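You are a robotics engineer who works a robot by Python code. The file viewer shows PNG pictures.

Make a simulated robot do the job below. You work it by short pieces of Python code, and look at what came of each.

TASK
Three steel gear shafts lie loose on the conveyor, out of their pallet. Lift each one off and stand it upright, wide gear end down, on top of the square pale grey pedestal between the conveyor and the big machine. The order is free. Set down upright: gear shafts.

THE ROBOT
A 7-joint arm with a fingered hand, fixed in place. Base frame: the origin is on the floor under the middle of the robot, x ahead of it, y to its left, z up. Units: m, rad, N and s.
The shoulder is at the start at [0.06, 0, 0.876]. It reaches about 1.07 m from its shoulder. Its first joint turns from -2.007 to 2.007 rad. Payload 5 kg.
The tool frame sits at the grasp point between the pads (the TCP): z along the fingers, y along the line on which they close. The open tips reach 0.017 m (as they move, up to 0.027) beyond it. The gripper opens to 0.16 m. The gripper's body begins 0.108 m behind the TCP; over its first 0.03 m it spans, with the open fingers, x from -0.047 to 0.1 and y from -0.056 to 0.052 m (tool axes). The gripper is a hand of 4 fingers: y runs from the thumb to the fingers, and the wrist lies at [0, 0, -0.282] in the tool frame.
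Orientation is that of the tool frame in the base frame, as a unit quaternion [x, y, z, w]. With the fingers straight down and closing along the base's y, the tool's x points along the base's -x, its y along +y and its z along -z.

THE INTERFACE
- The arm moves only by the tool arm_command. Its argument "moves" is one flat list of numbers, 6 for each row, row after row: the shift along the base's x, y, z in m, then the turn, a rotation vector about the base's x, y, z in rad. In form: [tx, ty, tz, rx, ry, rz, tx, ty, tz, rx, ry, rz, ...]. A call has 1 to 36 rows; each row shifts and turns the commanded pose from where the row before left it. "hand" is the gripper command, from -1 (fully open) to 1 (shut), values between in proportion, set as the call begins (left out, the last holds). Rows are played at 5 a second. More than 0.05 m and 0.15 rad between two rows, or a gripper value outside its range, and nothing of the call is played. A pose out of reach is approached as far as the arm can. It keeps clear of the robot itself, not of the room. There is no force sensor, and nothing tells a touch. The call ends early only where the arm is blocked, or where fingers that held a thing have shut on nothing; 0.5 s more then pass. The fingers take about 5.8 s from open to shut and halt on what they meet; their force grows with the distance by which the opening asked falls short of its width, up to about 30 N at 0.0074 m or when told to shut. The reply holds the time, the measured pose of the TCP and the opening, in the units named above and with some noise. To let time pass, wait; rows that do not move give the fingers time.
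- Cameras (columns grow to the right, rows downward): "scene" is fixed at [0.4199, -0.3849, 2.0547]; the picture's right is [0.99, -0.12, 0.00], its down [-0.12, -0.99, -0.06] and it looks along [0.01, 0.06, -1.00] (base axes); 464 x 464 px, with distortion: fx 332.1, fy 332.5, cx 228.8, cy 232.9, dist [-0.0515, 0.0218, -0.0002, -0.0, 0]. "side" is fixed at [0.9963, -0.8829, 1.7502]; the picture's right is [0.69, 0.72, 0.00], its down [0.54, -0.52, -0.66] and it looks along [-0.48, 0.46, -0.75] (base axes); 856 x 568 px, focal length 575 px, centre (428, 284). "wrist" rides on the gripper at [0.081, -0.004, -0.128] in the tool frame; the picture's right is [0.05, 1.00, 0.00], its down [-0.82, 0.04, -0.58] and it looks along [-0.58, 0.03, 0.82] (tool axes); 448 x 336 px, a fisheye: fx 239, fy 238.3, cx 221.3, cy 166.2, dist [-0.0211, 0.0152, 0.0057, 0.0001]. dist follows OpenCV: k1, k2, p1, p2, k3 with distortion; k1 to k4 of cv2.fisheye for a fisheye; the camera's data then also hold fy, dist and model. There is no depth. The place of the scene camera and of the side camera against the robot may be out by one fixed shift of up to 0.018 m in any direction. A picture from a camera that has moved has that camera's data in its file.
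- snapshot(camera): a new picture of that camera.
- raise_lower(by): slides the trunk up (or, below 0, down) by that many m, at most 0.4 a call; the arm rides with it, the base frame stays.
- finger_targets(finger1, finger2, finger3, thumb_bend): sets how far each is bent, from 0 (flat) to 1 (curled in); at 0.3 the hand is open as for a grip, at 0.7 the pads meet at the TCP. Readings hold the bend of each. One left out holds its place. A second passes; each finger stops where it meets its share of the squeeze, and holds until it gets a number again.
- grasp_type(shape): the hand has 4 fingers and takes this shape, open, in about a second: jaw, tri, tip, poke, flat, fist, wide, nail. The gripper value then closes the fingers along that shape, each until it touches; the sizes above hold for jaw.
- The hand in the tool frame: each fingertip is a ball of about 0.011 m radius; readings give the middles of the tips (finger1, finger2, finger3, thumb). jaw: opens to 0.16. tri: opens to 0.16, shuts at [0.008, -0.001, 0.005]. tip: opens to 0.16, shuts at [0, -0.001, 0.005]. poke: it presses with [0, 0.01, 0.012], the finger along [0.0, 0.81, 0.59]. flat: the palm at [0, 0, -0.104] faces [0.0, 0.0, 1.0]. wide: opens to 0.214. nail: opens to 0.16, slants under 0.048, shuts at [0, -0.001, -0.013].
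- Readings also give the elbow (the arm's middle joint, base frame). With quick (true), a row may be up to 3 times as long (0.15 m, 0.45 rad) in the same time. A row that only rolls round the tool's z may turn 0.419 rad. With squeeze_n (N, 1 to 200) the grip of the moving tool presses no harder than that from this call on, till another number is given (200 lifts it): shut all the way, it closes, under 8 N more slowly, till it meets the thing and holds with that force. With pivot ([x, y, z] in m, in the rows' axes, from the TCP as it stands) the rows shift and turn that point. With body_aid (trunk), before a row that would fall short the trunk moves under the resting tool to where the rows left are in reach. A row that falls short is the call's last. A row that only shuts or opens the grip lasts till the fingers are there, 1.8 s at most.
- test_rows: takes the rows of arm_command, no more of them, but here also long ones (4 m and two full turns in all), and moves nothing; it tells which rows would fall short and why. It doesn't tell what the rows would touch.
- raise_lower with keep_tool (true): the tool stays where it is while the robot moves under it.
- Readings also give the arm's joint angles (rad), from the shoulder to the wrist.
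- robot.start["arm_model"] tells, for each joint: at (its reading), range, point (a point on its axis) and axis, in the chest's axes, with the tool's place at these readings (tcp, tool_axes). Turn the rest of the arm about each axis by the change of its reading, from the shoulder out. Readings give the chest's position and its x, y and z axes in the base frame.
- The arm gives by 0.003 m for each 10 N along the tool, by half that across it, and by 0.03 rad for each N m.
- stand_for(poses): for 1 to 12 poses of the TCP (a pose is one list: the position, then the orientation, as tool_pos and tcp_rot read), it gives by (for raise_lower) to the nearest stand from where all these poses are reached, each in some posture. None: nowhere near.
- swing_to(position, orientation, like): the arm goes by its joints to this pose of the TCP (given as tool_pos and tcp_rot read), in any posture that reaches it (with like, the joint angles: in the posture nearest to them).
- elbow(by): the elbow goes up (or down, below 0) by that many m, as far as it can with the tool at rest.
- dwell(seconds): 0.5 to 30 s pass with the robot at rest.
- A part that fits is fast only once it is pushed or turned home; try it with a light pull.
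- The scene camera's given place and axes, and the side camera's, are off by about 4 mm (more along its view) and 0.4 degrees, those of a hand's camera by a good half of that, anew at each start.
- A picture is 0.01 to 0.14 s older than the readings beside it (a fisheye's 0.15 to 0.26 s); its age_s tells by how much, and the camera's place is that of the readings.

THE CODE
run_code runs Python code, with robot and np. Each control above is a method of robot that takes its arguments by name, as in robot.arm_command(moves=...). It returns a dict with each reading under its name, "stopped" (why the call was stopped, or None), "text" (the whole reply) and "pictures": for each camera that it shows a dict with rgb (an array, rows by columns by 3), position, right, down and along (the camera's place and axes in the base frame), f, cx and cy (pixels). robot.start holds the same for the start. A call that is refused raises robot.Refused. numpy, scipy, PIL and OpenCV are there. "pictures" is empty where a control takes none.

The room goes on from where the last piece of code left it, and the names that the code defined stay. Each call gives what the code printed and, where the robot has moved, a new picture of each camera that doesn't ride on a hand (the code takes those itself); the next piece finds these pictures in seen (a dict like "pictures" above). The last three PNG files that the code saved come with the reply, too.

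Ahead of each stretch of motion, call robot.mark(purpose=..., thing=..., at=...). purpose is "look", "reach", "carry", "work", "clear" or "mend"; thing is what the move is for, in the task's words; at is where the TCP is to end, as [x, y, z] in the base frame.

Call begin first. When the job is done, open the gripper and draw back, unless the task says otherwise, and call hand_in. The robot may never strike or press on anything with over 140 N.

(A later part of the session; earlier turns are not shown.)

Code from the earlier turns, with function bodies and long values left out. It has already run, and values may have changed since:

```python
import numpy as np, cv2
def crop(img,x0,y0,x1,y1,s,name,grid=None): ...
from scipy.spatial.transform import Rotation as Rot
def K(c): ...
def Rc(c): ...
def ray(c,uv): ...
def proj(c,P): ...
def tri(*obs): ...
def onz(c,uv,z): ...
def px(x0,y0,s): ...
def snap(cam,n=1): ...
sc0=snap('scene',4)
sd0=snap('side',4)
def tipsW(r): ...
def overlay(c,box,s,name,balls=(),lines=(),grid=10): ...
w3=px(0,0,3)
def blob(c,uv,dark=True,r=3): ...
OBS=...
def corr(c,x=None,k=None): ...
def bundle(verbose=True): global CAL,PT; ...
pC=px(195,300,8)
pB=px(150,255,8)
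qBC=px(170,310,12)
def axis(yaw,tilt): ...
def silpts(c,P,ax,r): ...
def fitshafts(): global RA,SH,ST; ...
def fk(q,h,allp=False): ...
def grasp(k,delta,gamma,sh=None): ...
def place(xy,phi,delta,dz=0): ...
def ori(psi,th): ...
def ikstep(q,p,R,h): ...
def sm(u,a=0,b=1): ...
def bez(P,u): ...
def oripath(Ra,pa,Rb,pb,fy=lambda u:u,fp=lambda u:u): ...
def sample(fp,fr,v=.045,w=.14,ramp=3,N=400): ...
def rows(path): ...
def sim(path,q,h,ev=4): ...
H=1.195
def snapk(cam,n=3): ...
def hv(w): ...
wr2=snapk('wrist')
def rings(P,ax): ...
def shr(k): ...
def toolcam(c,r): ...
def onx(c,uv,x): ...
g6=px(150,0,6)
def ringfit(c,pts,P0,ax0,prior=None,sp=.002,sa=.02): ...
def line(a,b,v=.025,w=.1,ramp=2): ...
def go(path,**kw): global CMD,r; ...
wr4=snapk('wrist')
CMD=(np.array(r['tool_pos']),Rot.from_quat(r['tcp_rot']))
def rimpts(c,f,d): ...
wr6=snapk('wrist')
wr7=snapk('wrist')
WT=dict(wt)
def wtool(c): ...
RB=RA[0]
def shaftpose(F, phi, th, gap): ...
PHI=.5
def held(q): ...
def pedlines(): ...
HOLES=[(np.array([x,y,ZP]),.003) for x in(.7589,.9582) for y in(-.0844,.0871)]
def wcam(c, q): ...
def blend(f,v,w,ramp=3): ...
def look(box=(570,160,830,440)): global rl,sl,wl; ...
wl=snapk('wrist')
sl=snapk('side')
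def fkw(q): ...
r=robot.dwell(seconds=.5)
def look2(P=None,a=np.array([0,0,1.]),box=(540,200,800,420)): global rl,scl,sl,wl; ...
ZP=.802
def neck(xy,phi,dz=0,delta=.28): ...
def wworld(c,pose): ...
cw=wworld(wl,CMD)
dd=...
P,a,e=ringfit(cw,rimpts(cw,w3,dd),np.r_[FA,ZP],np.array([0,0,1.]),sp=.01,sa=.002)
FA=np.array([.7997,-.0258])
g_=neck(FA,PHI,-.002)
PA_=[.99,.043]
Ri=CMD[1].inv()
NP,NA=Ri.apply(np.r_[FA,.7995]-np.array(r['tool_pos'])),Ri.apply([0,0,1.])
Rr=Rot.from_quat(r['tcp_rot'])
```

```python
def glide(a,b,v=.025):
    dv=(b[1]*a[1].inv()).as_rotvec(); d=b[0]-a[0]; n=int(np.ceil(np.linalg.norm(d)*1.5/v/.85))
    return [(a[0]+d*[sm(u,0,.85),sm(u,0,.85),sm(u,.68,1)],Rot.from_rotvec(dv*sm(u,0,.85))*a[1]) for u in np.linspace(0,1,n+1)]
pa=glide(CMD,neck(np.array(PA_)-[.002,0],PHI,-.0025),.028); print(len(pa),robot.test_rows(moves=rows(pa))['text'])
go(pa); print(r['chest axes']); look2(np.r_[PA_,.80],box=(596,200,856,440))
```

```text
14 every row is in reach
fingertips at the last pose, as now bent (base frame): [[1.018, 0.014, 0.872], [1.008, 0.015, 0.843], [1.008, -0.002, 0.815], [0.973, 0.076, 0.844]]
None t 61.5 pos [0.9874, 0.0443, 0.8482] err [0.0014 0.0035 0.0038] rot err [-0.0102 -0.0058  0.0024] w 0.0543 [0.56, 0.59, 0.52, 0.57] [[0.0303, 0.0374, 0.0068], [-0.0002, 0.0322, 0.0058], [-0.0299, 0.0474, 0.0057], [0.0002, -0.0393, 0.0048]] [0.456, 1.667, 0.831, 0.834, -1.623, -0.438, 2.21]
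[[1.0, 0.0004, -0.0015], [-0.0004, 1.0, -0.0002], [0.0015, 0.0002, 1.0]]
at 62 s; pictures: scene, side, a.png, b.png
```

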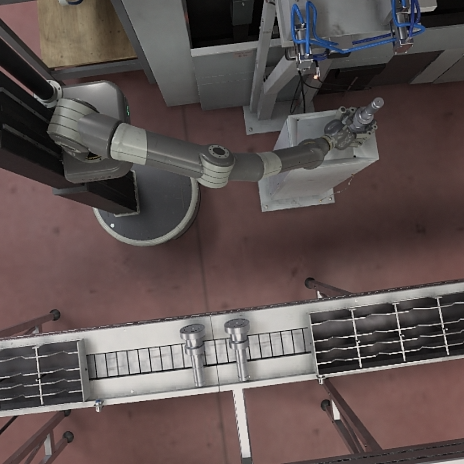

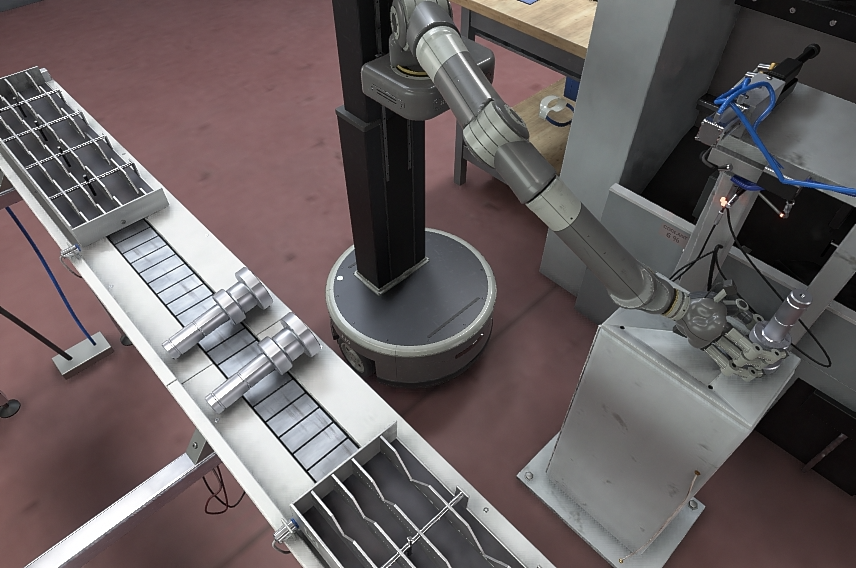

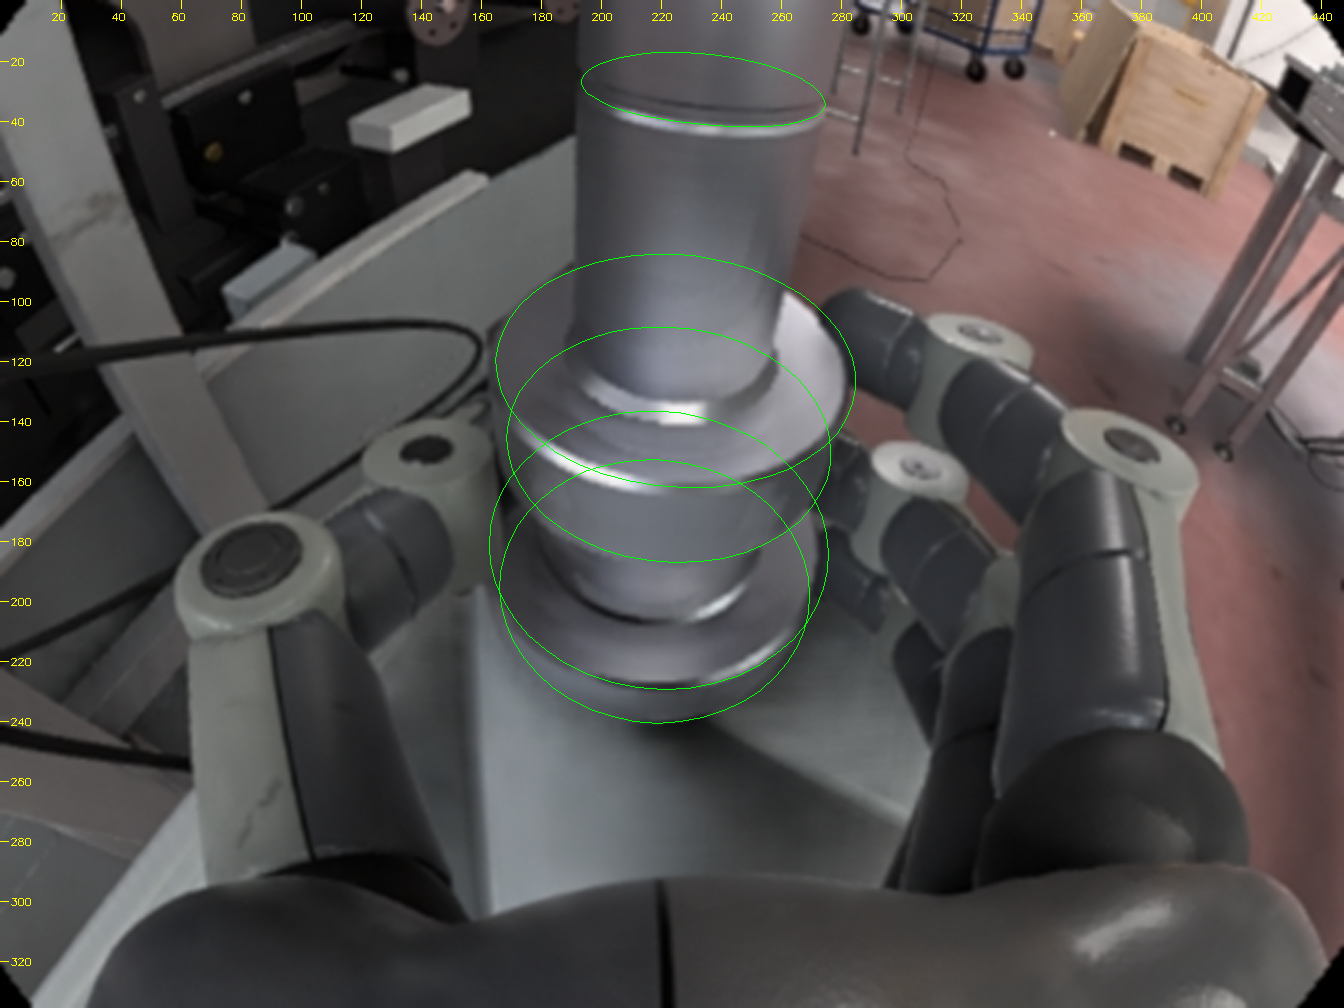

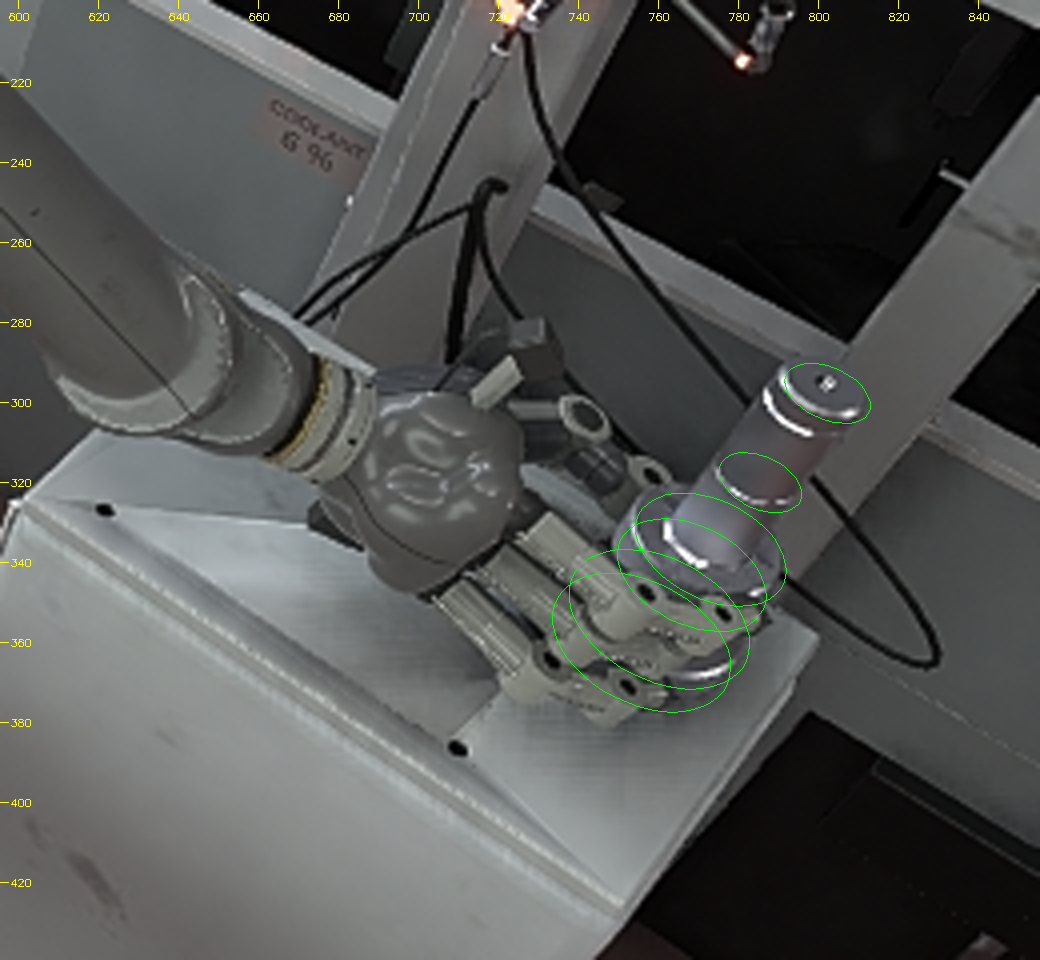

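```python
for c,uvs in[(corr(wr2),[g6(100,778),g6(760,803),g6(50,458)]),(corr(wr4),[w3(300,435),w3(300,270)]),(corr(wr7),[w3(300,514),w3(300,347)]),(corr(wr6),[w3(200,566),w3(200,403)]),(corr(sd0),[pB(700,25),pB(1100,470),pC(1090,398),pC(900,725),pC(1100,935)]),(corr(sc0),[qBC(487,78),qBC(1000,15),qBC(600,345),qBC(1000,290)])]:
    print([onz(c,u,.9185)[:2] for u in uvs])
SH['B']=np.array([.277,-.6208,.9627,-.003,.142]); SH['C']=np.array([.424,-.6208,.9625,-.008,.144])
SG=.127; DZ=.003
pg,Rg=grasp('B',-.19,.08); print(pg,np.linalg.norm(pg+Rg.apply([0,0,-.282])-[.06,0,H]))
ph=pg-.075*Rg.apply([0,0,1]); p0=CMD[0]; zt=CMD[1].apply([0,0,1])
ret=sample(lambda u:bez([p0,p0-.2*zt,p0-.3*zt+[0,0,.06],[.45,-.5,1.1],ph+[0,.04,.12],ph],u),oripath(CMD[1],(PHI,.28),Rg,(-np.pi/2,np.pi/2-.05),fy=lambda u:sm(u,.12,.95),fp=lambda u:sm(u,.06,.8)),v=.047,w=.145,ramp=3)
print(len(ret)-1); q=sim(ret,np.array(r['joint angles']),H,3)
print(robot.test_rows(moves=rows(ret+[(pg,Rg)]))['text'])
```

```text
[array([ 0.0534, -0.5981]), array([-0.0911, -0.5986]), array([ 0.0553, -0.6765])]
[array([ 0.1328, -0.5989]), array([ 0.1084, -0.6786])]
[array([ 0.1158, -0.6023]), array([ 0.0898, -0.6782])]
[array([ 0.1447, -0.6076]), array([ 0.1063, -0.6835])]
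[array([ 0.143 , -0.5971]), array([ 0.3354, -0.6069]), array([ 0.4579, -0.5977]), array([ 0.4973, -0.6778]), array([ 0.5657, -0.6774])]
[array([ 0.338 , -0.5984]), array([ 0.4851, -0.5991]), array([ 0.3605, -0.6771]), array([ 0.4752, -0.6761])]
[ 0.2754 -0.7464  0.9476] 0.758447346076963
28
0 [0.986 0.041 0.844] [ 0.46  1.67  0.83  0.83 -1.63 -0.45  2.23] 0.02 0.746  
3 [0.93  0.009 0.865] [ 0.69  1.61  0.93  1.18 -1.48 -0.38  1.88] 0.16 0.692  
6 [ 0.826 -0.063  0.915] [ 0.98  1.34  0.92  1.65 -1.03 -0.29  1.44] 0.27 0.586  
9 [ 0.733 -0.151  0.961] [ 1.01  0.87  0.72  1.96 -0.52 -0.3   1.4 ] 0.14 0.499  
12 [ 0.646 -0.247  1.002] [ 1.04  0.56  0.62  2.05 -0.37 -0.    1.47] 0.12 0.471  
15 [ 0.561 -0.347  1.036] [ 1.1   0.44  0.53  1.96 -0.36  0.42  1.49] 0.15 0.5  
18 [ 0.478 -0.451  1.064] [ 1.16  0.47  0.4   1.74 -0.41  0.84  1.48] 0.14 0.564  
21 [ 0.395 -0.557  1.082] [ 1.23  0.61  0.27  1.42 -0.47  1.21  1.45] 0.12 0.643  
24 [ 0.314 -0.666  1.081] [ 1.31  0.81  0.17  1.05 -0.49  1.45  1.45] 0.12 0.715  
27 [ 0.27  -0.738  1.033] [ 1.36  1.06  0.13  0.72 -0.51  1.55  1.41] 0.07 0.758  
28 [ 0.27  -0.743  1.022] [ 1.36  1.08  0.13  0.69 -0.51  1.55  1.41] 0.03 0.76  
every row is in reach
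fingertips at the last pose, as now bent (base frame): [[0.239, -0.776, 0.94], [0.245, -0.746, 0.94], [0.231, -0.716, 0.937], [0.316, -0.747, 0.947]]
at 62 s; pictures: scene, side
```

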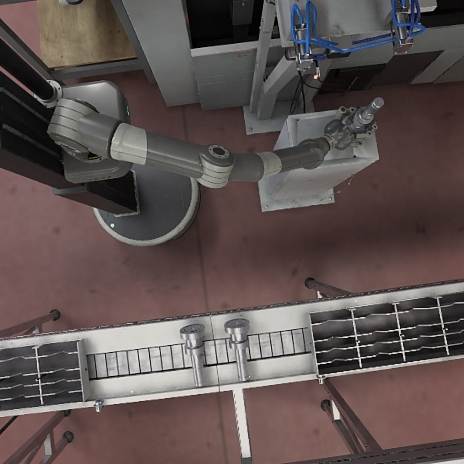

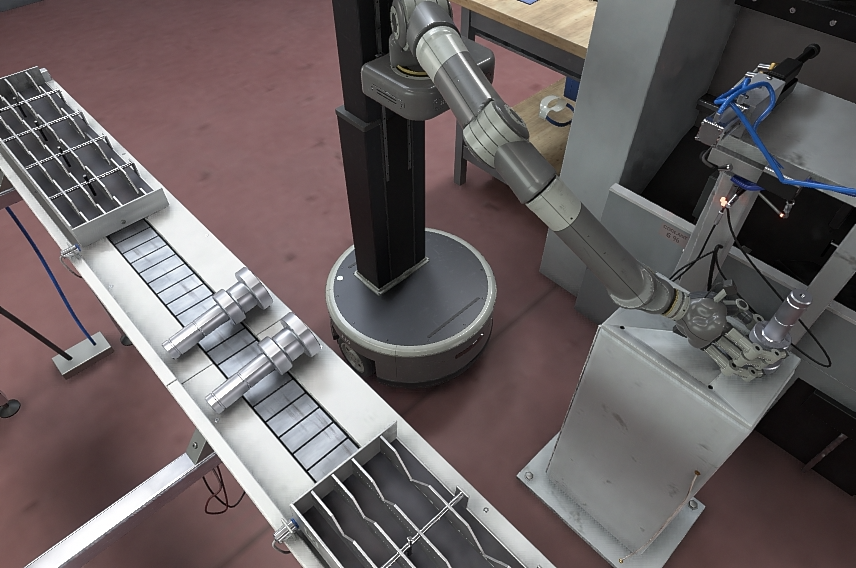

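```python
pb=(CMD[0]-.075*zt+[0,0,.004],CMD[1])
robot.mark(purpose='clear',thing='left gear shaft',at=pb[0].tolist())
go([CMD]*2,hand=hv(.092))
if r['grip_width']>.086: go(line(CMD,pb,v=.03,ramp=2))
look2(np.r_[PA_,.80],box=(596,200,856,440))
```

```text
None t 63.1 pos [0.9872, 0.0409, 0.8468] err [0.0012 0.0001 0.0024] rot err [-0.0005  0.0012  0.001 ] w 0.0936 [0.47, 0.47, 0.47, 0.47] [[0.0299, 0.0556, 0.0062], [0.0005, 0.0557, 0.006], [-0.0302, 0.0565, 0.0062], [0.0006, -0.0593, 0.0036]] [0.449, 1.672, 0.82, 0.819, -1.63, -0.45, 2.243]
None t 64.5 pos [0.9265, 0.0067, 0.8694] err [0.0037 0.0005 0.0003] rot err [-0.0007  0.0024  0.0006] w 0.093 [0.47, 0.47, 0.47, 0.47] [[0.0299, 0.0556, 0.0062], [0.0005, 0.0557, 0.006], [-0.0302, 0.0565, 0.0062], [0.0006, -0.0593, 0.0036]] [0.721, 1.606, 0.953, 1.216, -1.449, -0.36, 1.81]
at 65 s; pictures: scene, side, a.png, b.png
```

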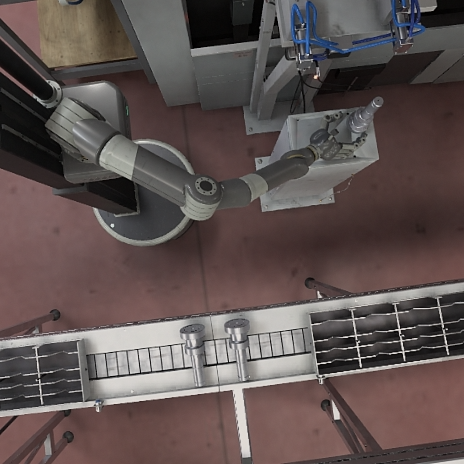

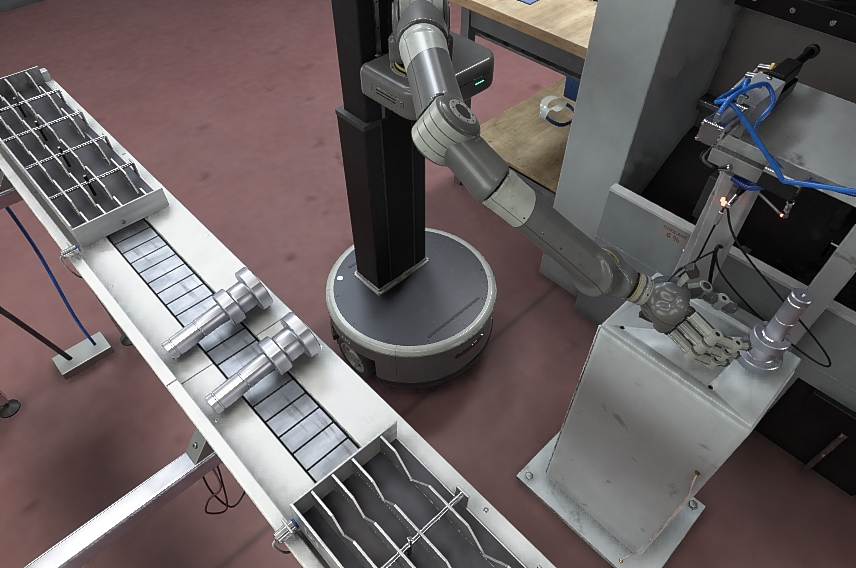

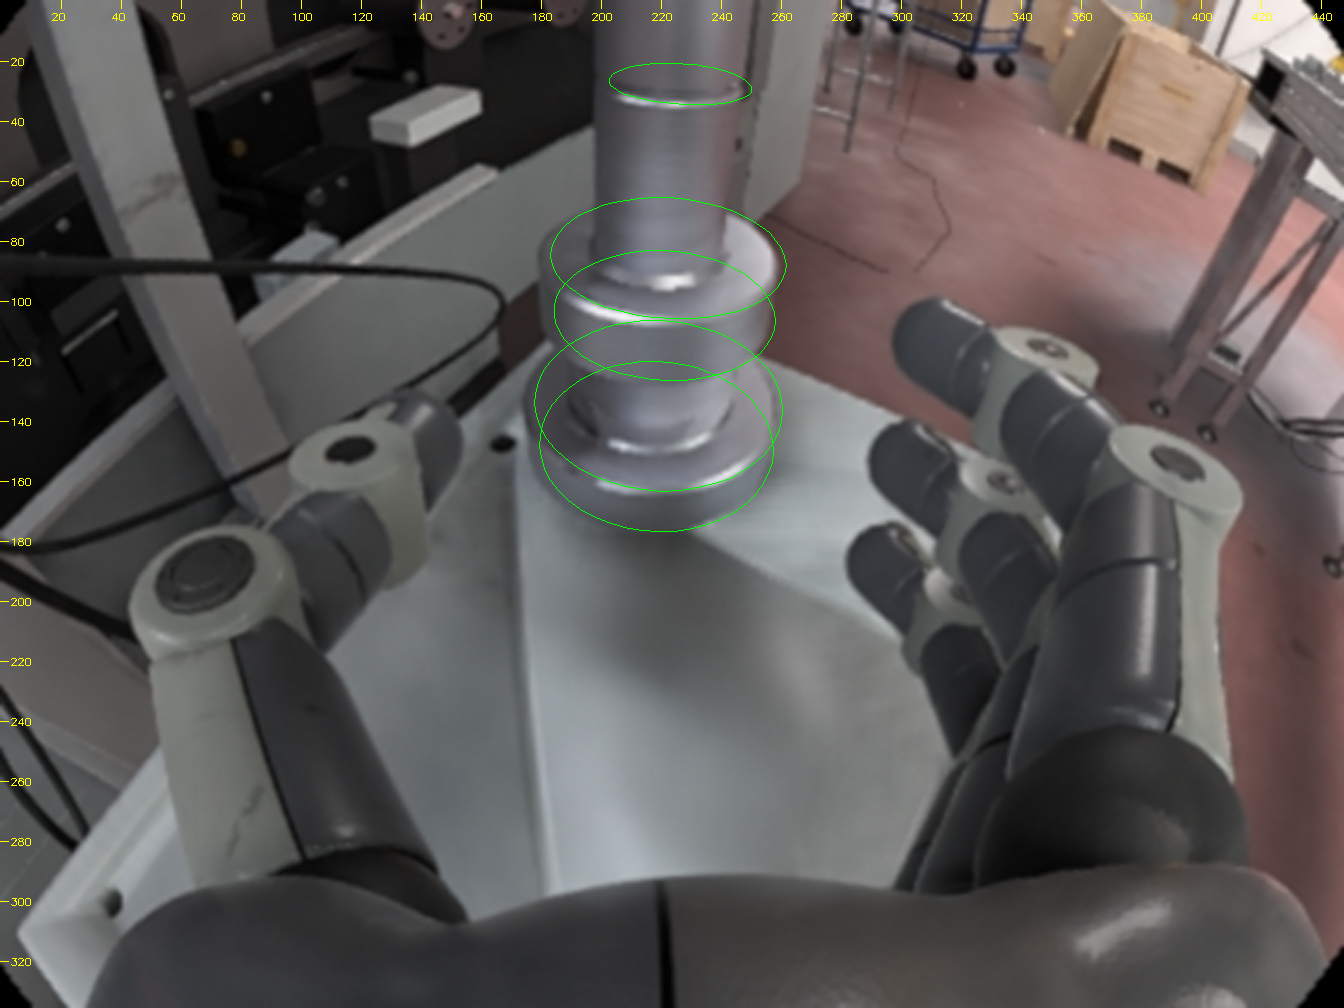

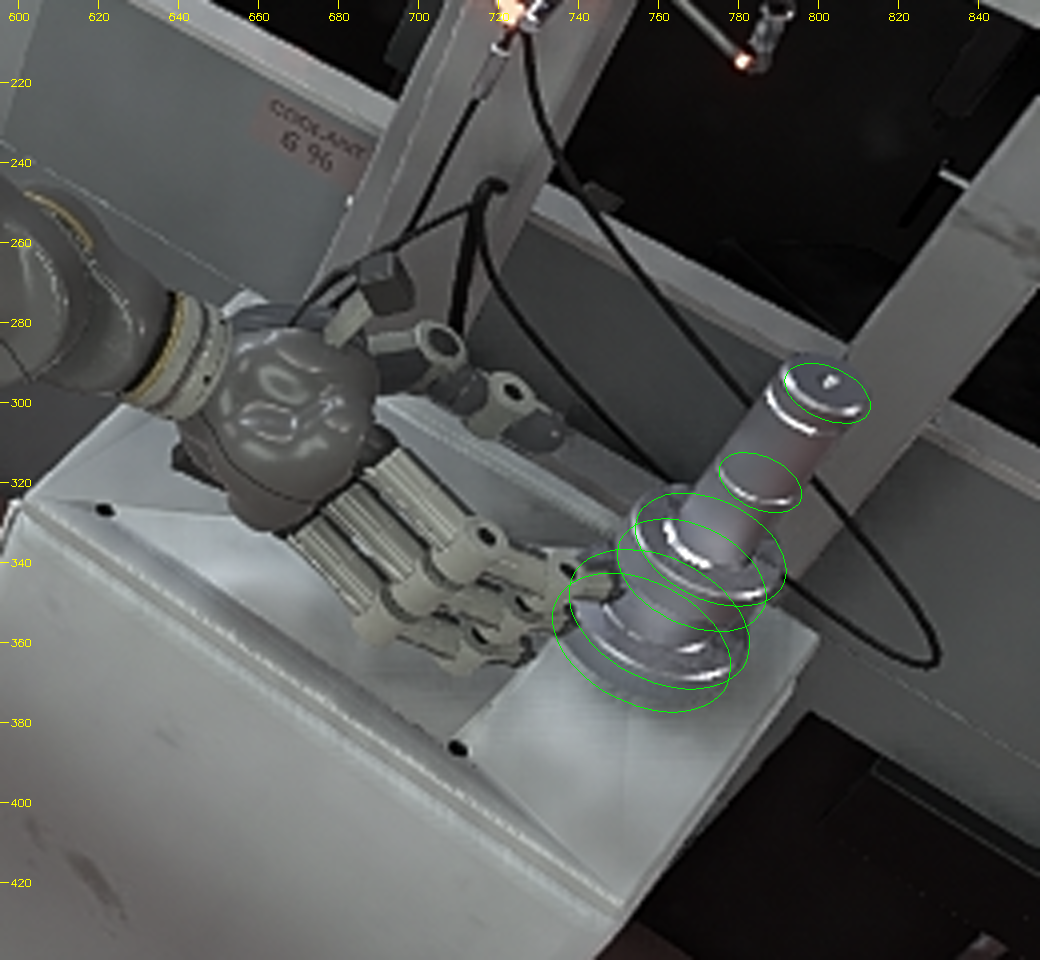

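```python
p0=CMD[0]
ret=sample(lambda u:bez([p0,p0-.2*zt+[0,-.03,.05],[.45,-.5,1.1],ph+[0,.04,.12],ph],u),oripath(CMD[1],(PHI,.28),Rg,(-np.pi/2,np.pi/2-.05),fy=lambda u:sm(u,0,.95),fp=lambda u:sm(u,0,.8)),v=.047,w=.145,ramp=3)
ZC=.9185
def pivot(E,th,hp,ha,x,dz=0):
    # shaft on the rim point (x,E,ZC), its axis th above level, thin end toward -y
    u=np.array([0,-1.,0]); z=np.array([0,0,1.]); a=np.cos(th)*u+np.sin(th)*z; n=-np.sin(th)*u+np.cos(th)*z
    return np.array([x,E,ZC+dz])+RB*n,a
def pivpath(pose,P,a,th1,E1,dzf=lambda u:0,fe=lambda u:sm(u,.15,1)):
    th0=np.arcsin(a[2]); u=np.array([a[0],a[1],0]); u/=np.linalg.norm(u); n=-np.sin(th0)*u+np.cos(th0)*np.array([0,0,1.]); E=P-RB*n; ax=np.cross(u,[0,0,1.])
    lift=-max(0,-np.sin(th0))*ST[1]
    def f(t):
        th=th0+(th1-th0)*t; Q=Rot.from_rotvec(ax*(th-th0))
        return E+Q.apply(pose[0]-E)+[0,(0 if E1 is None else E1-E[1])*fe(t),lift+max(0,-np.sin(th))*ST[1]+dzf(t)],Q*pose[1]
    return f
f=pivpath((pg,Rg),SH['B'][:3],axis(*SH['B'][3:5]),np.pi/2,-.667,fe=lambda u:sm(u,.08,.55))
pv=[f(t) for t in np.linspace(0,1,13)]
def neckC(xy,phi,dz=0): 
    p,R=neck(xy,phi,dz-.002); return p+[0,0,ZC-.801],R
nk=neckC([.277,-.625],-np.pi/2+.08)
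PB_=[.905,-.04]; end=neck(PB_,.45,.02)
cr=sample(lambda u:bez([nk[0]+[0,0,.02],nk[0]+[.02,.1,.08],[.68,-.4,.98],end[0]+[-.06,-.05,.06],end[0]],u),oripath(nk[1],(-np.pi/2,.28),end[1],(.45,.28),fy=lambda u:sm(u)),v=.04,w=.12,ramp=5)
q=sim(ret+[(pg,Rg)],np.array(r['joint angles']),H,9); print('pivot'); q=sim(pv,q,H,2); print('neck'); q=sim(line(pv[-1],nk),q,H,3); print('carry'); q=sim(cr,q,H,4)
tp=ret[::3]+[(pg,Rg)]+pv[1:]+[nk]+cr[::3]+[cr[-1]]
print(len(tp),robot.test_rows(moves=rows(tp[:37]))['text'])
```

```text
0 [0.923 0.006 0.869] [ 0.73  1.61  0.95  1.22 -1.45 -0.36  1.8 ] 0.01 0.684  
9 [ 0.691 -0.218  0.988] [ 1.19  0.81  0.79  2.05 -0.45 -0.31  1.35] 0.11 0.472  
18 [ 0.428 -0.523  1.078] [ 1.34  0.52  0.47  1.64 -0.48  0.92  1.44] 0.16 0.59  
27 [ 0.275 -0.746  0.948] [ 1.39  1.18  0.23  0.71 -0.57  1.42  1.5 ] 0.14 0.758  
pivot
0 [ 0.275 -0.746  0.948] [ 1.39  1.18  0.23  0.71 -0.57  1.42  1.5 ] 0.0 0.758  
2 [ 0.275 -0.738  0.981] [ 1.42  0.87  0.23  1.26 -0.51  0.81  1.84] 0.27 0.676  
4 [ 0.275 -0.74   1.012] [ 1.27  0.71  0.03  1.56 -0.56  0.33  2.22] 0.24 0.61  
6 [ 0.276 -0.732  1.035] [ 0.7   0.75 -0.67  1.8  -0.41 -0.21  2.65] 0.41 0.546  
8 [ 0.276 -0.698  1.049] [ 0.33  1.   -1.03  2.03  0.17 -0.65  2.68] 0.28 0.48  
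10 [ 0.276 -0.66   1.052] [ 0.16  1.27 -1.08  2.14  0.7  -0.97  2.72] 0.27 0.442  
12 [ 0.276 -0.622  1.045] [ 0.05  1.56 -1.02  2.13  1.24 -1.16  2.72] 0.27 0.446  
neck
0 [ 0.276 -0.622  1.045] [ 0.05  1.56 -1.02  2.13  1.24 -1.16  2.72] 0.0 0.446  
3 [ 0.276 -0.622  1.012] [ 0.08  1.45 -1.    2.17  1.   -1.08  2.74] 0.12 0.433  
6 [ 0.276 -0.622  0.968] [ 0.15  1.3  -0.97  2.18  0.66 -0.95  2.73] 0.09 0.43  
7 [ 0.276 -0.622  0.962] [ 0.17  1.28 -0.96  2.18  0.62 -0.93  2.72] 0.04 0.431  
carry
0 [ 0.276 -0.622  0.982] [ 0.16  1.23 -0.99  2.2   0.58 -0.91  2.71] 0.05 0.424  
4 [ 0.31  -0.574  1.001] [ 0.02  1.16 -1.    2.3   0.59 -0.93  2.7 ] 0.05 0.389  
8 [ 0.428 -0.486  1.002] [-0.16  1.11 -0.96  2.37  0.57 -1.11  2.72] 0.05 0.365  
12 [ 0.551 -0.396  0.987] [-0.24  1.1  -0.9   2.32  0.49 -1.33  2.76] 0.05 0.383  
16 [ 0.667 -0.299  0.964] [-0.24  1.15 -0.84  2.16  0.35 -1.5   2.79] 0.05 0.437  
20 [ 0.774 -0.193  0.934] [-0.23  1.24 -0.8   1.88  0.16 -1.58  2.82] 0.08 0.523  
24 [ 0.865 -0.085  0.895] [-0.22  1.4  -0.78  1.5   0.01 -1.55  2.87] 0.09 0.625  
28 [ 0.903 -0.042  0.867] [-0.22  1.5  -0.78  1.3  -0.02 -1.46  2.88] 0.02 0.668  
34 every row is in reach
fingertips at the last pose, as now bent (base frame): [[0.943, -0.086, 0.894], [0.934, -0.09, 0.866], [0.927, -0.094, 0.837], [0.883, 0.013, 0.866]]
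at 65 s; pictures: scene, side
```

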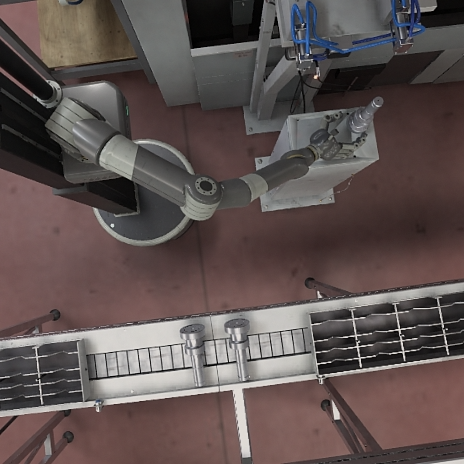

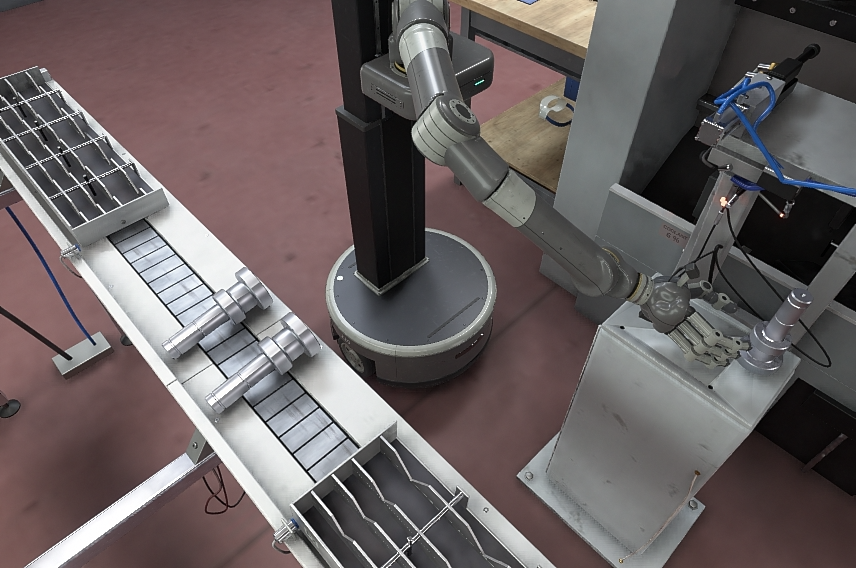

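```python
def simq(path,q):
    Q=[]
    for p,R in path: q,e=ikstep(q,p,R,H); Q.append(q)
    return np.array(Q)
qn=np.array(r['joint angles'])
for (a1,b1,a2,b2) in[(0,.95,0,.8),(.2,1,0,.5),(0,.6,.3,1),(0,1,0,.4)]:
    rt=sample(lambda u:bez([p0,p0-.2*zt+[0,-.03,.05],[.45,-.5,1.1],ph+[0,.04,.12],ph],u),oripath(CMD[1],(PHI,.28),Rg,(-np.pi/2,np.pi/2-.05),fy=lambda u:sm(u,a1,b1),fp=lambda u:sm(u,a2,b2)),v=.047,w=.145,ramp=3)
    Q=simq(rt+[(pg,Rg)],qn); Q2=simq([f(t) for t in np.linspace(0,1,25)]+line(pv[-1],nk),Q[-1]); Q3=simq(cr,Q2[-1])
    print((a1,b1,a2,b2),len(rt),np.round(Q[-1],2),np.round(Q2[-1],2),np.round(Q3[-1],2),np.abs(np.diff(Q2,axis=0)).max())
for q3 in(-.6,-.3,0,.4):
    qb,e=ikstep(np.array([1.2+.3*q3,1.15,q3,.7,-.3-q3*.5,1.5,1.2+q3*.8]),pg,Rg,H); Q2=simq([f(t) for t in np.linspace(0,1,25)]+line(pv[-1],nk),qb); Q3=simq(cr,Q2[-1])
    print(np.round(qb,2),np.round(Q2[-1],2),np.round(Q3[-1],2),np.abs(np.diff(Q2,axis=0)).max())
```

```text
(0, 0.95, 0, 0.8) 27 [ 1.39  1.18  0.23  0.71 -0.57  1.42  1.5 ] [ 0.17  1.28 -0.96  2.18  0.62 -0.93  2.72] [-0.22  1.49 -0.77  1.3  -0.02 -1.46  2.88] 0.21174489698657423
(0.2, 1, 0, 0.5) 28 [ 1.14  1.21 -0.52  0.72 -2.13 -1.48  5.22] [ 1.14  0.84  0.07  2.18 -3.11  1.42  4.2 ] [ 0.53  1.35  0.41  1.3  -4.49  0.8   4.76] 0.21652210348557838
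(0, 0.6, 0.3, 1) 28 [ 1.67  1.51  1.53  0.72  2.25 -1.82 -0.37] [ 2.14  1.59  1.17  2.18  0.57 -1.79  0.86] [ 0.96  1.92  1.39  1.3  -0.76  0.05  0.43] 0.18134669481655985
(0, 1, 0, 0.4) 28 [ 1.46  1.19  0.41  0.71 -0.75  1.44  1.55] [ 0.06  1.45 -1.09  2.18  0.51 -0.85  2.98] [-0.32  1.61 -0.98  1.3   0.16 -1.53  3.05] 0.36570534041160496
[ 1.11  1.22 -0.59  0.71  0.22  1.5   1.2 ] [ 1.13  0.84  0.06  2.18  0.84 -1.41  1.87] [ 0.43  1.32  0.27  1.3  -0.82 -0.9   2.12] 0.18182125228767487
[ 1.2   1.19 -0.33  0.71 -0.02  1.44  1.3 ] [ 0.8   0.87 -0.28  2.18  0.82 -1.28  2.07] [ 0.23  1.3  -0.04  1.3  -0.6  -1.09  2.32] 0.18378999765239223
[ 1.29  1.17 -0.07  0.71 -0.27  1.42  1.39] [ 0.47  0.99 -0.63  2.18  0.77 -1.12  2.32] [ 0.02  1.34 -0.37  1.3  -0.35 -1.27  2.56] 0.18613123633297723
[ 1.41  1.18  0.27  0.71 -0.61  1.42  1.51] [ 0.14  1.31 -0.99  2.18  0.6  -0.91  2.77] [-0.24  1.52 -0.82  1.3   0.02 -1.48  2.91] 0.23293110798021655
at 65 s; pictures: none, as the robot has not moved
```

```python
robot.mark(purpose='reach',thing='middle gear shaft',at=pg.tolist())
go(ret,hand=hv(.062))
look2(SH['B'][:3],axis(*SH['B'][3:5]),box=(110,190,350,430))
```

```text
None t 70.2 pos [0.2712, -0.7421, 1.0229] err [0.0017 0.0006 0.0006] rot err [-0.0001 -0.0003  0.0035] w 0.0617 [0.54, 0.55, 0.55, 0.55] [[0.03, 0.0421, 0.0057], [0.0002, 0.0406, 0.0064], [-0.0307, 0.0412, 0.0061], [-0.0003, -0.0436, 0.004]] [1.4, 1.087, 0.243, 0.693, -0.616, 1.557, 1.44]
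at 70 s; pictures: scene, side, a.png, b.png
```

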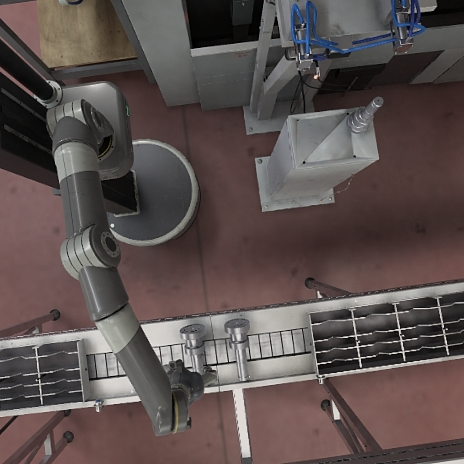

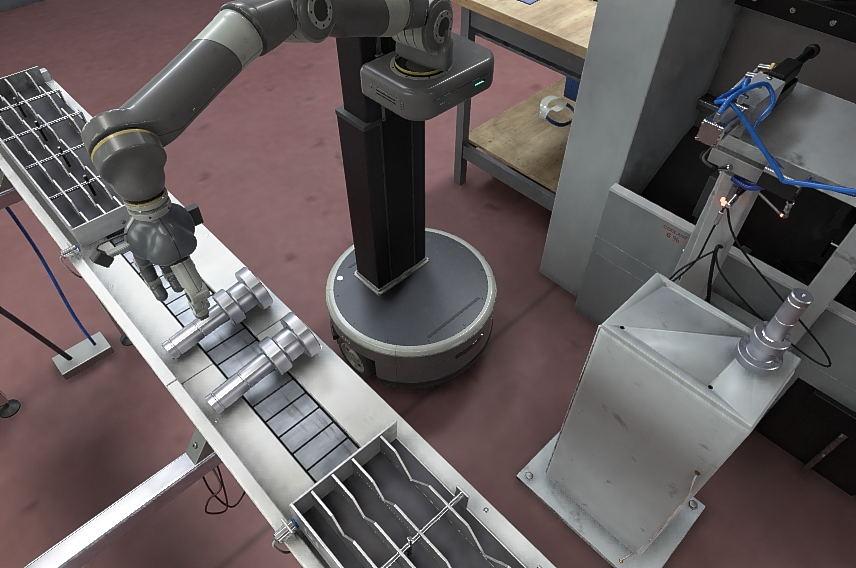

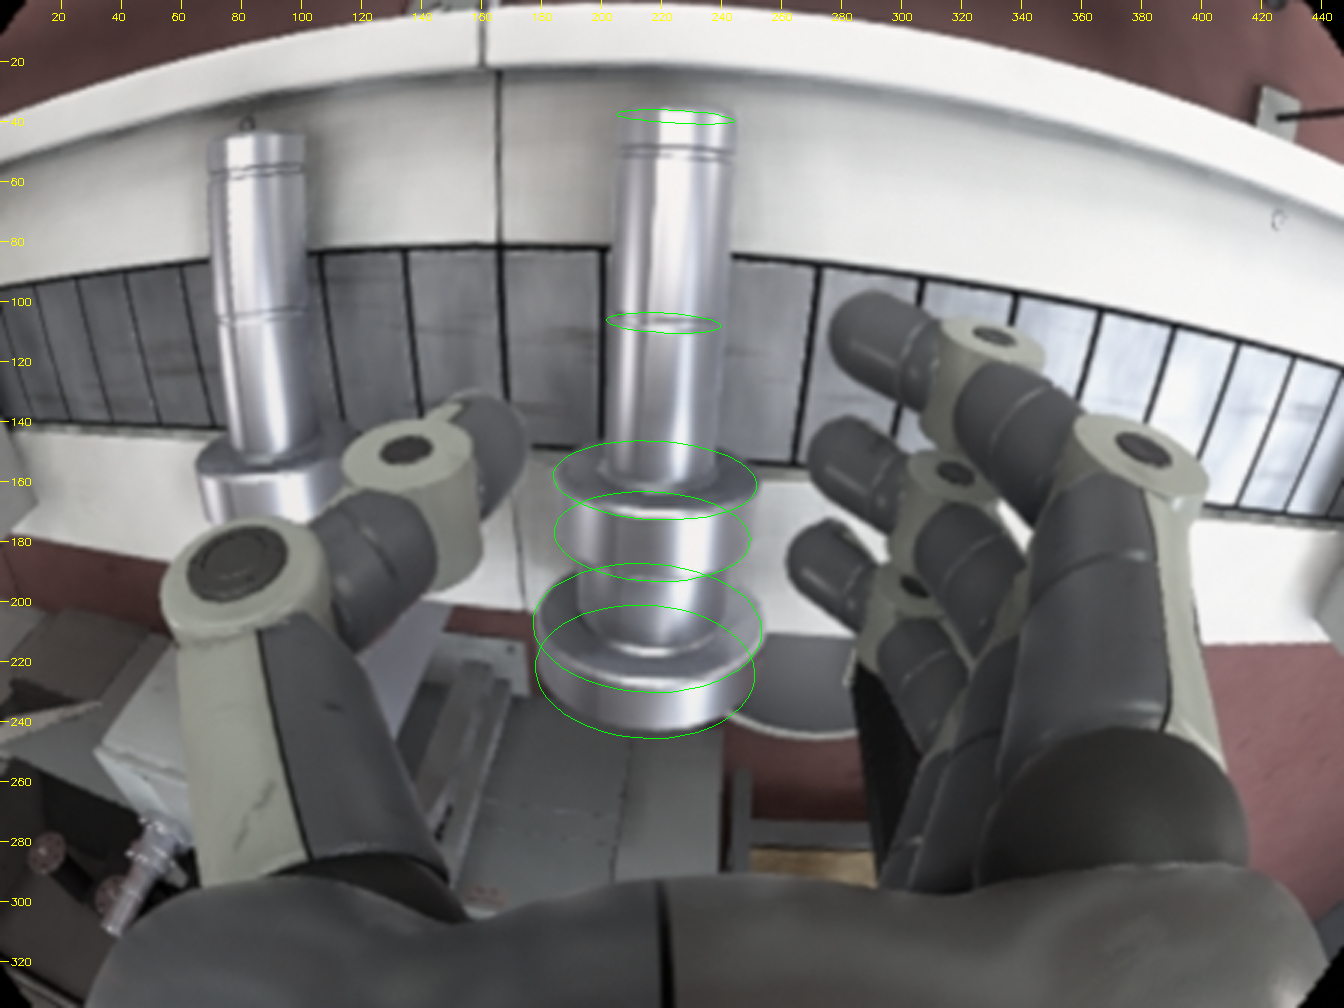

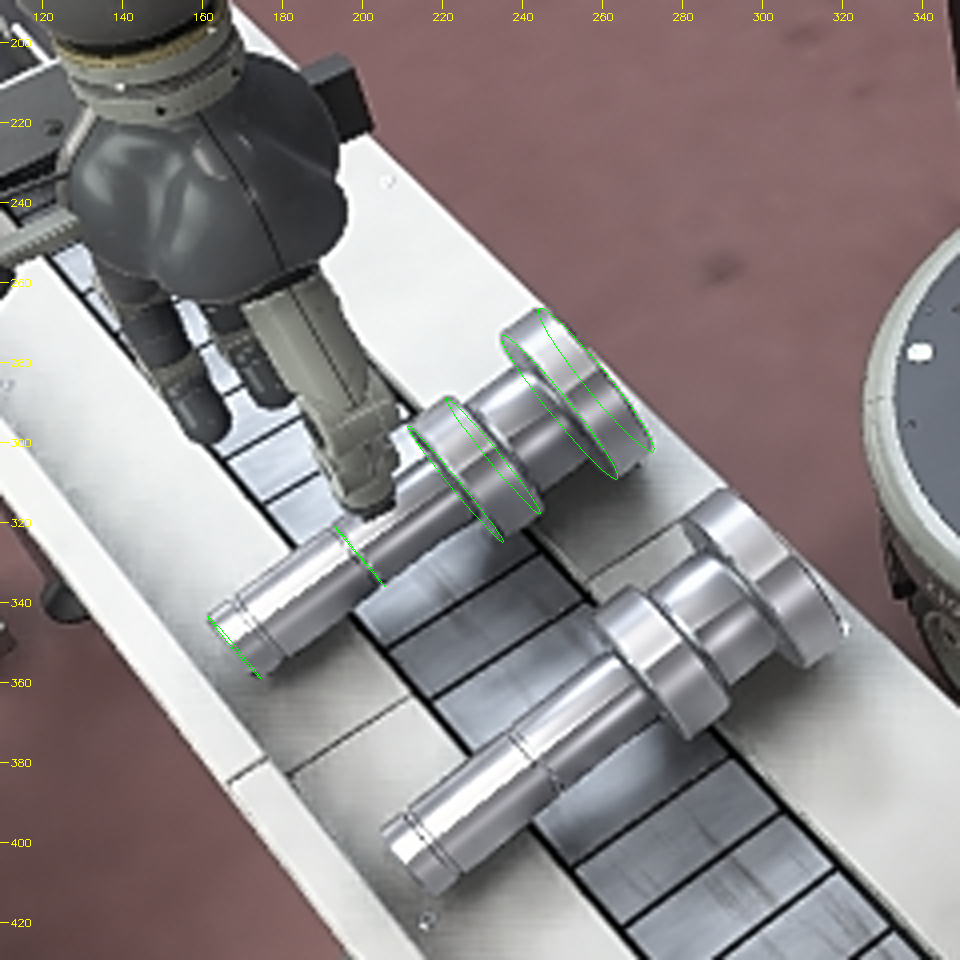

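```python
DZ=.0015; SG=.129
SH['B'][:3]=[.2765,-.6212,.9622]
pg,Rg=grasp('B',-.19,.08); pg=pg-[.001,0,0]
go(line(CMD,(pg,Rg),v=.022))
if r['stopped'] is None and np.linalg.norm(np.array(r['tool_pos'])-pg)<.004: go([CMD]*2,hand=1)
print(r['chest axes']); look2(SH['B'][:3],axis(*SH['B'][3:5]),box=(110,190,350,430))
```

```text
None t 71.8 pos [0.2754, -0.7497, 0.946] err [ 0.0014 -0.0009  0.0006] rot err [-0.0001 -0.0003  0.0035] w 0.0617 [0.54, 0.55, 0.55, 0.55] [[0.03, 0.0421, 0.0057], [0.0002, 0.0406, 0.0064], [-0.0307, 0.0412, 0.0061], [-0.0003, -0.0436, 0.004]] [1.393, 1.19, 0.232, 0.689, -0.574, 1.431, 1.487]
None t 74.4 pos [0.2749, -0.7505, 0.9451] err [ 0.0009 -0.0017 -0.0003] rot err [-0.0042  0.0039  0.0004] w 0.0303 [0.64, 0.64, 0.65, 0.61] [[0.0301, 0.0224, 0.006], [-0.0002, 0.0233, 0.0061], [-0.0292, 0.0213, 0.0061], [0.0003, -0.029, 0.0036]] [1.393, 1.189, 0.232, 0.695, -0.572, 1.424, 1.492]
[[1.0, 0.0, 0.0], [0.0, 1.0, 0.0003], [0.0, -0.0003, 1.0]]
at 74 s; pictures: scene, side, a.png, b.png
```

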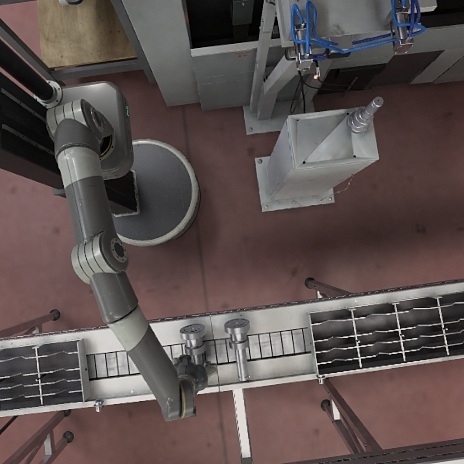

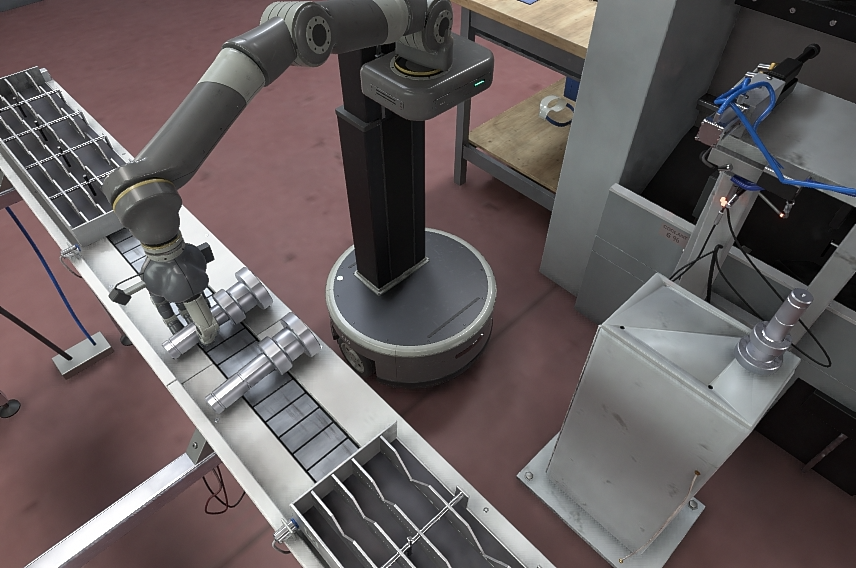

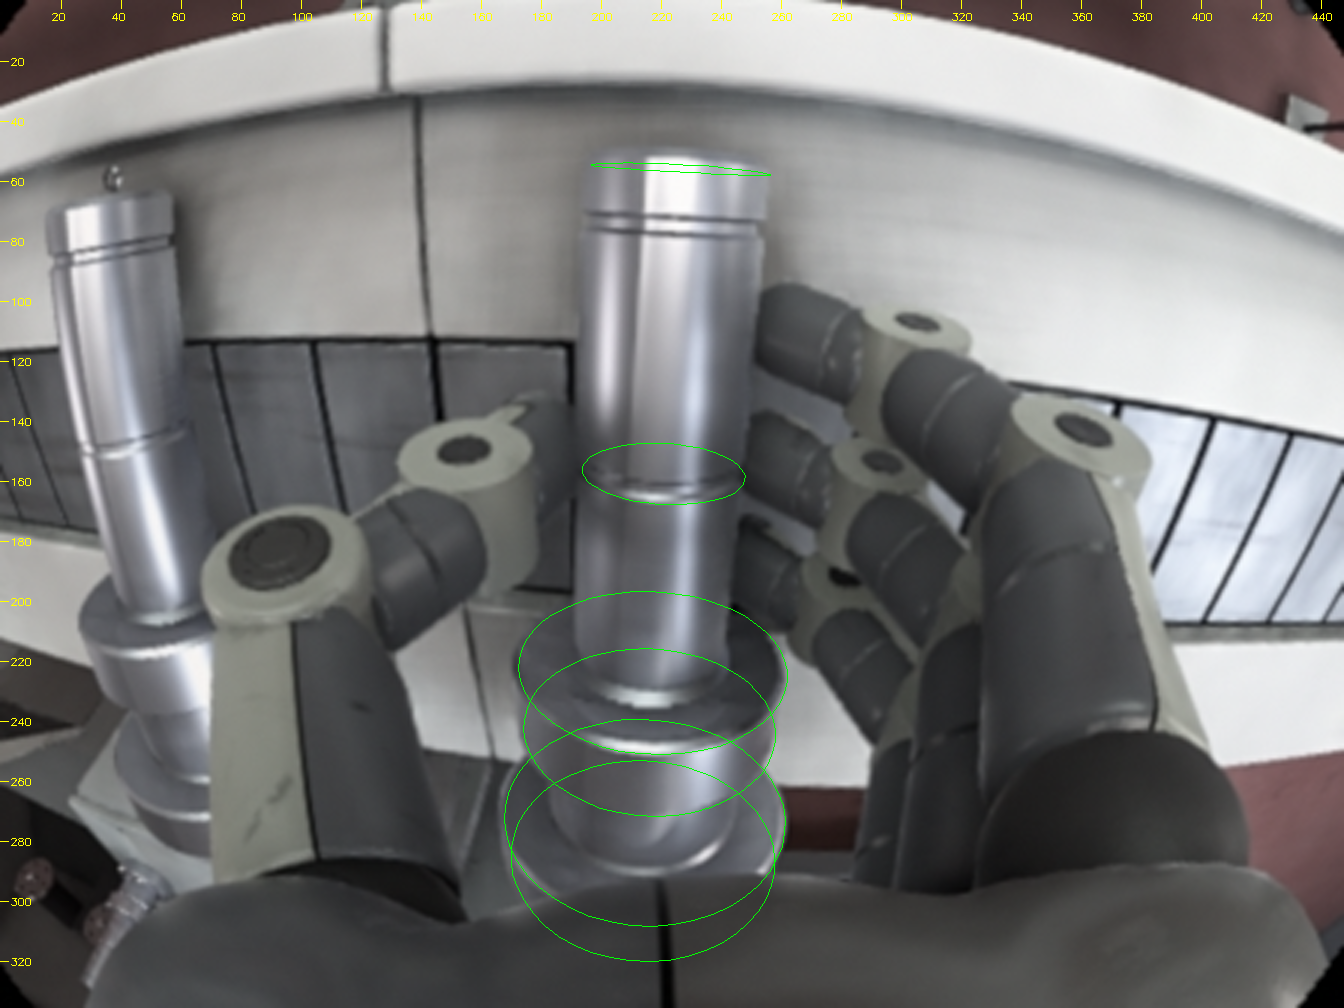

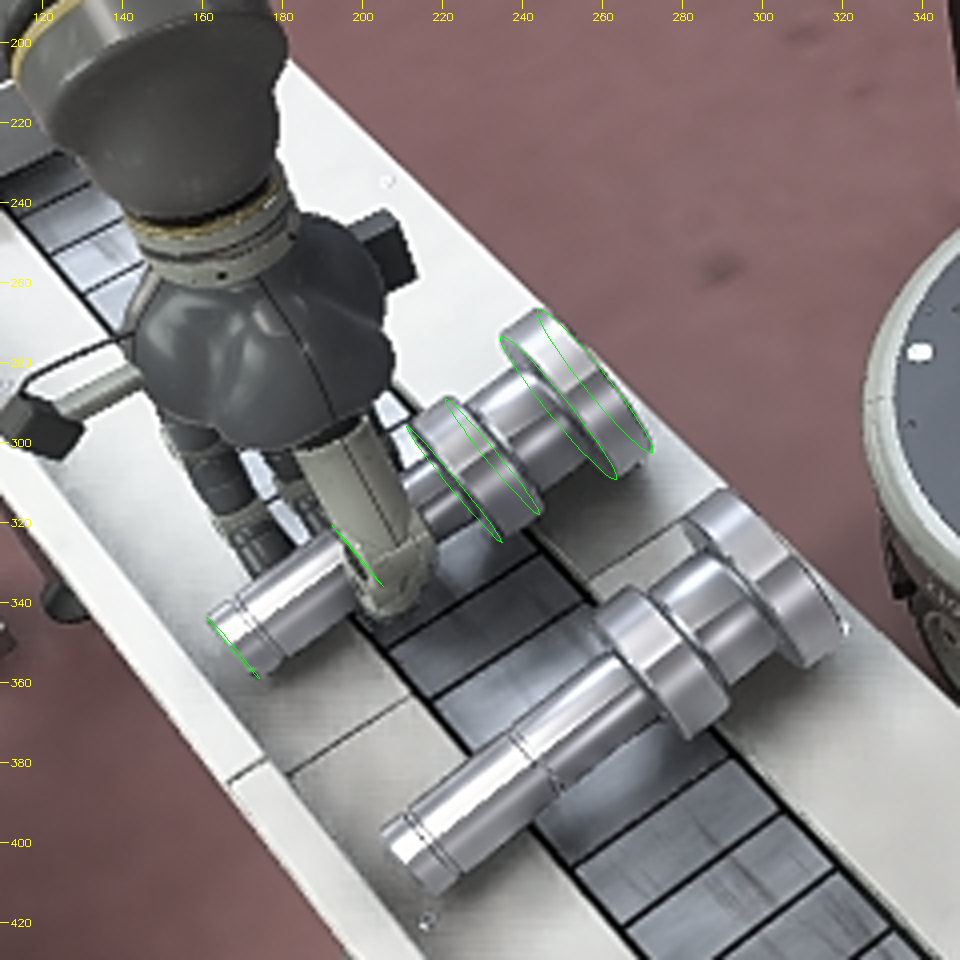

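```python
Rm=Rot.from_quat(r['tcp_rot']); pm=(np.array(r['tool_pos'])+CMD[0])/2
HP,HA=CMD[1].inv().apply(SH['B'][:3]+[0,-.0005,0]-pm),CMD[1].inv().apply(axis(*SH['B'][3:5])); print(HP,HA)
wB0=wl
robot.mark(purpose='work',thing='middle gear shaft',at=[.276,-.622,1.047])
f=pivpath(CMD,SH['B'][:3],axis(*SH['B'][3:5]),.62,-.667,dzf=lambda t:.004*sm(t,0,.15),fe=lambda u:sm(u,.1,1))
pa=blend(f,.012,.07,ramp=2); print(len(pa)-1)
go(pa); print(r['chest axes'])
def look3(box=(130,170,370,410)):
    global wl,sl,scl
    wl=snapk('wrist'); sl=snapk('side'); scl=snapk('scene')
    overlay(wtool(wl),(0,0,448,336),3,'a.png',[],rings(HP,HA),20)
    overlay(corr(sl),box,5,'b.png',[],rings(*held(r)),20)
    P,a=held(r); u=np.array([a[0],a[1],0]); u/=np.linalg.norm(u); print('held',P,a,'rim',P-RB*(-a[2]*u+np.hypot(a[0],a[1])*np.array([0,0,1.])))
look3()
```

```text
[-0.127  -0.0016 -0.023 ] [ 0.982  -0.      0.1889]
13
None t 77.3 pos [0.276, -0.7476, 1.0317] err [ 0.0018 -0.0009 -0.0002] rot err [-0.0108  0.0003 -0.0007] w 0.0299 [0.64, 0.64, 0.64, 0.61] [[0.0301, 0.0224, 0.006], [-0.0002, 0.0233, 0.0061], [-0.0297, 0.022, 0.0077], [0.0003, -0.029, 0.0036]] [0.925, 0.702, -0.401, 1.698, -0.546, -0.021, 2.555]
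[[1.0, -0.0001, -0.0008], [0.0001, 1.0, 0.0013], [0.0008, -0.0013, 1.0]]
held [ 0.278  -0.6441  0.9545] [-0.0029 -0.8075  0.5898] rim [ 0.2779 -0.6688  0.9208]
at 77 s; pictures: scene, side, a.png, b.png
```

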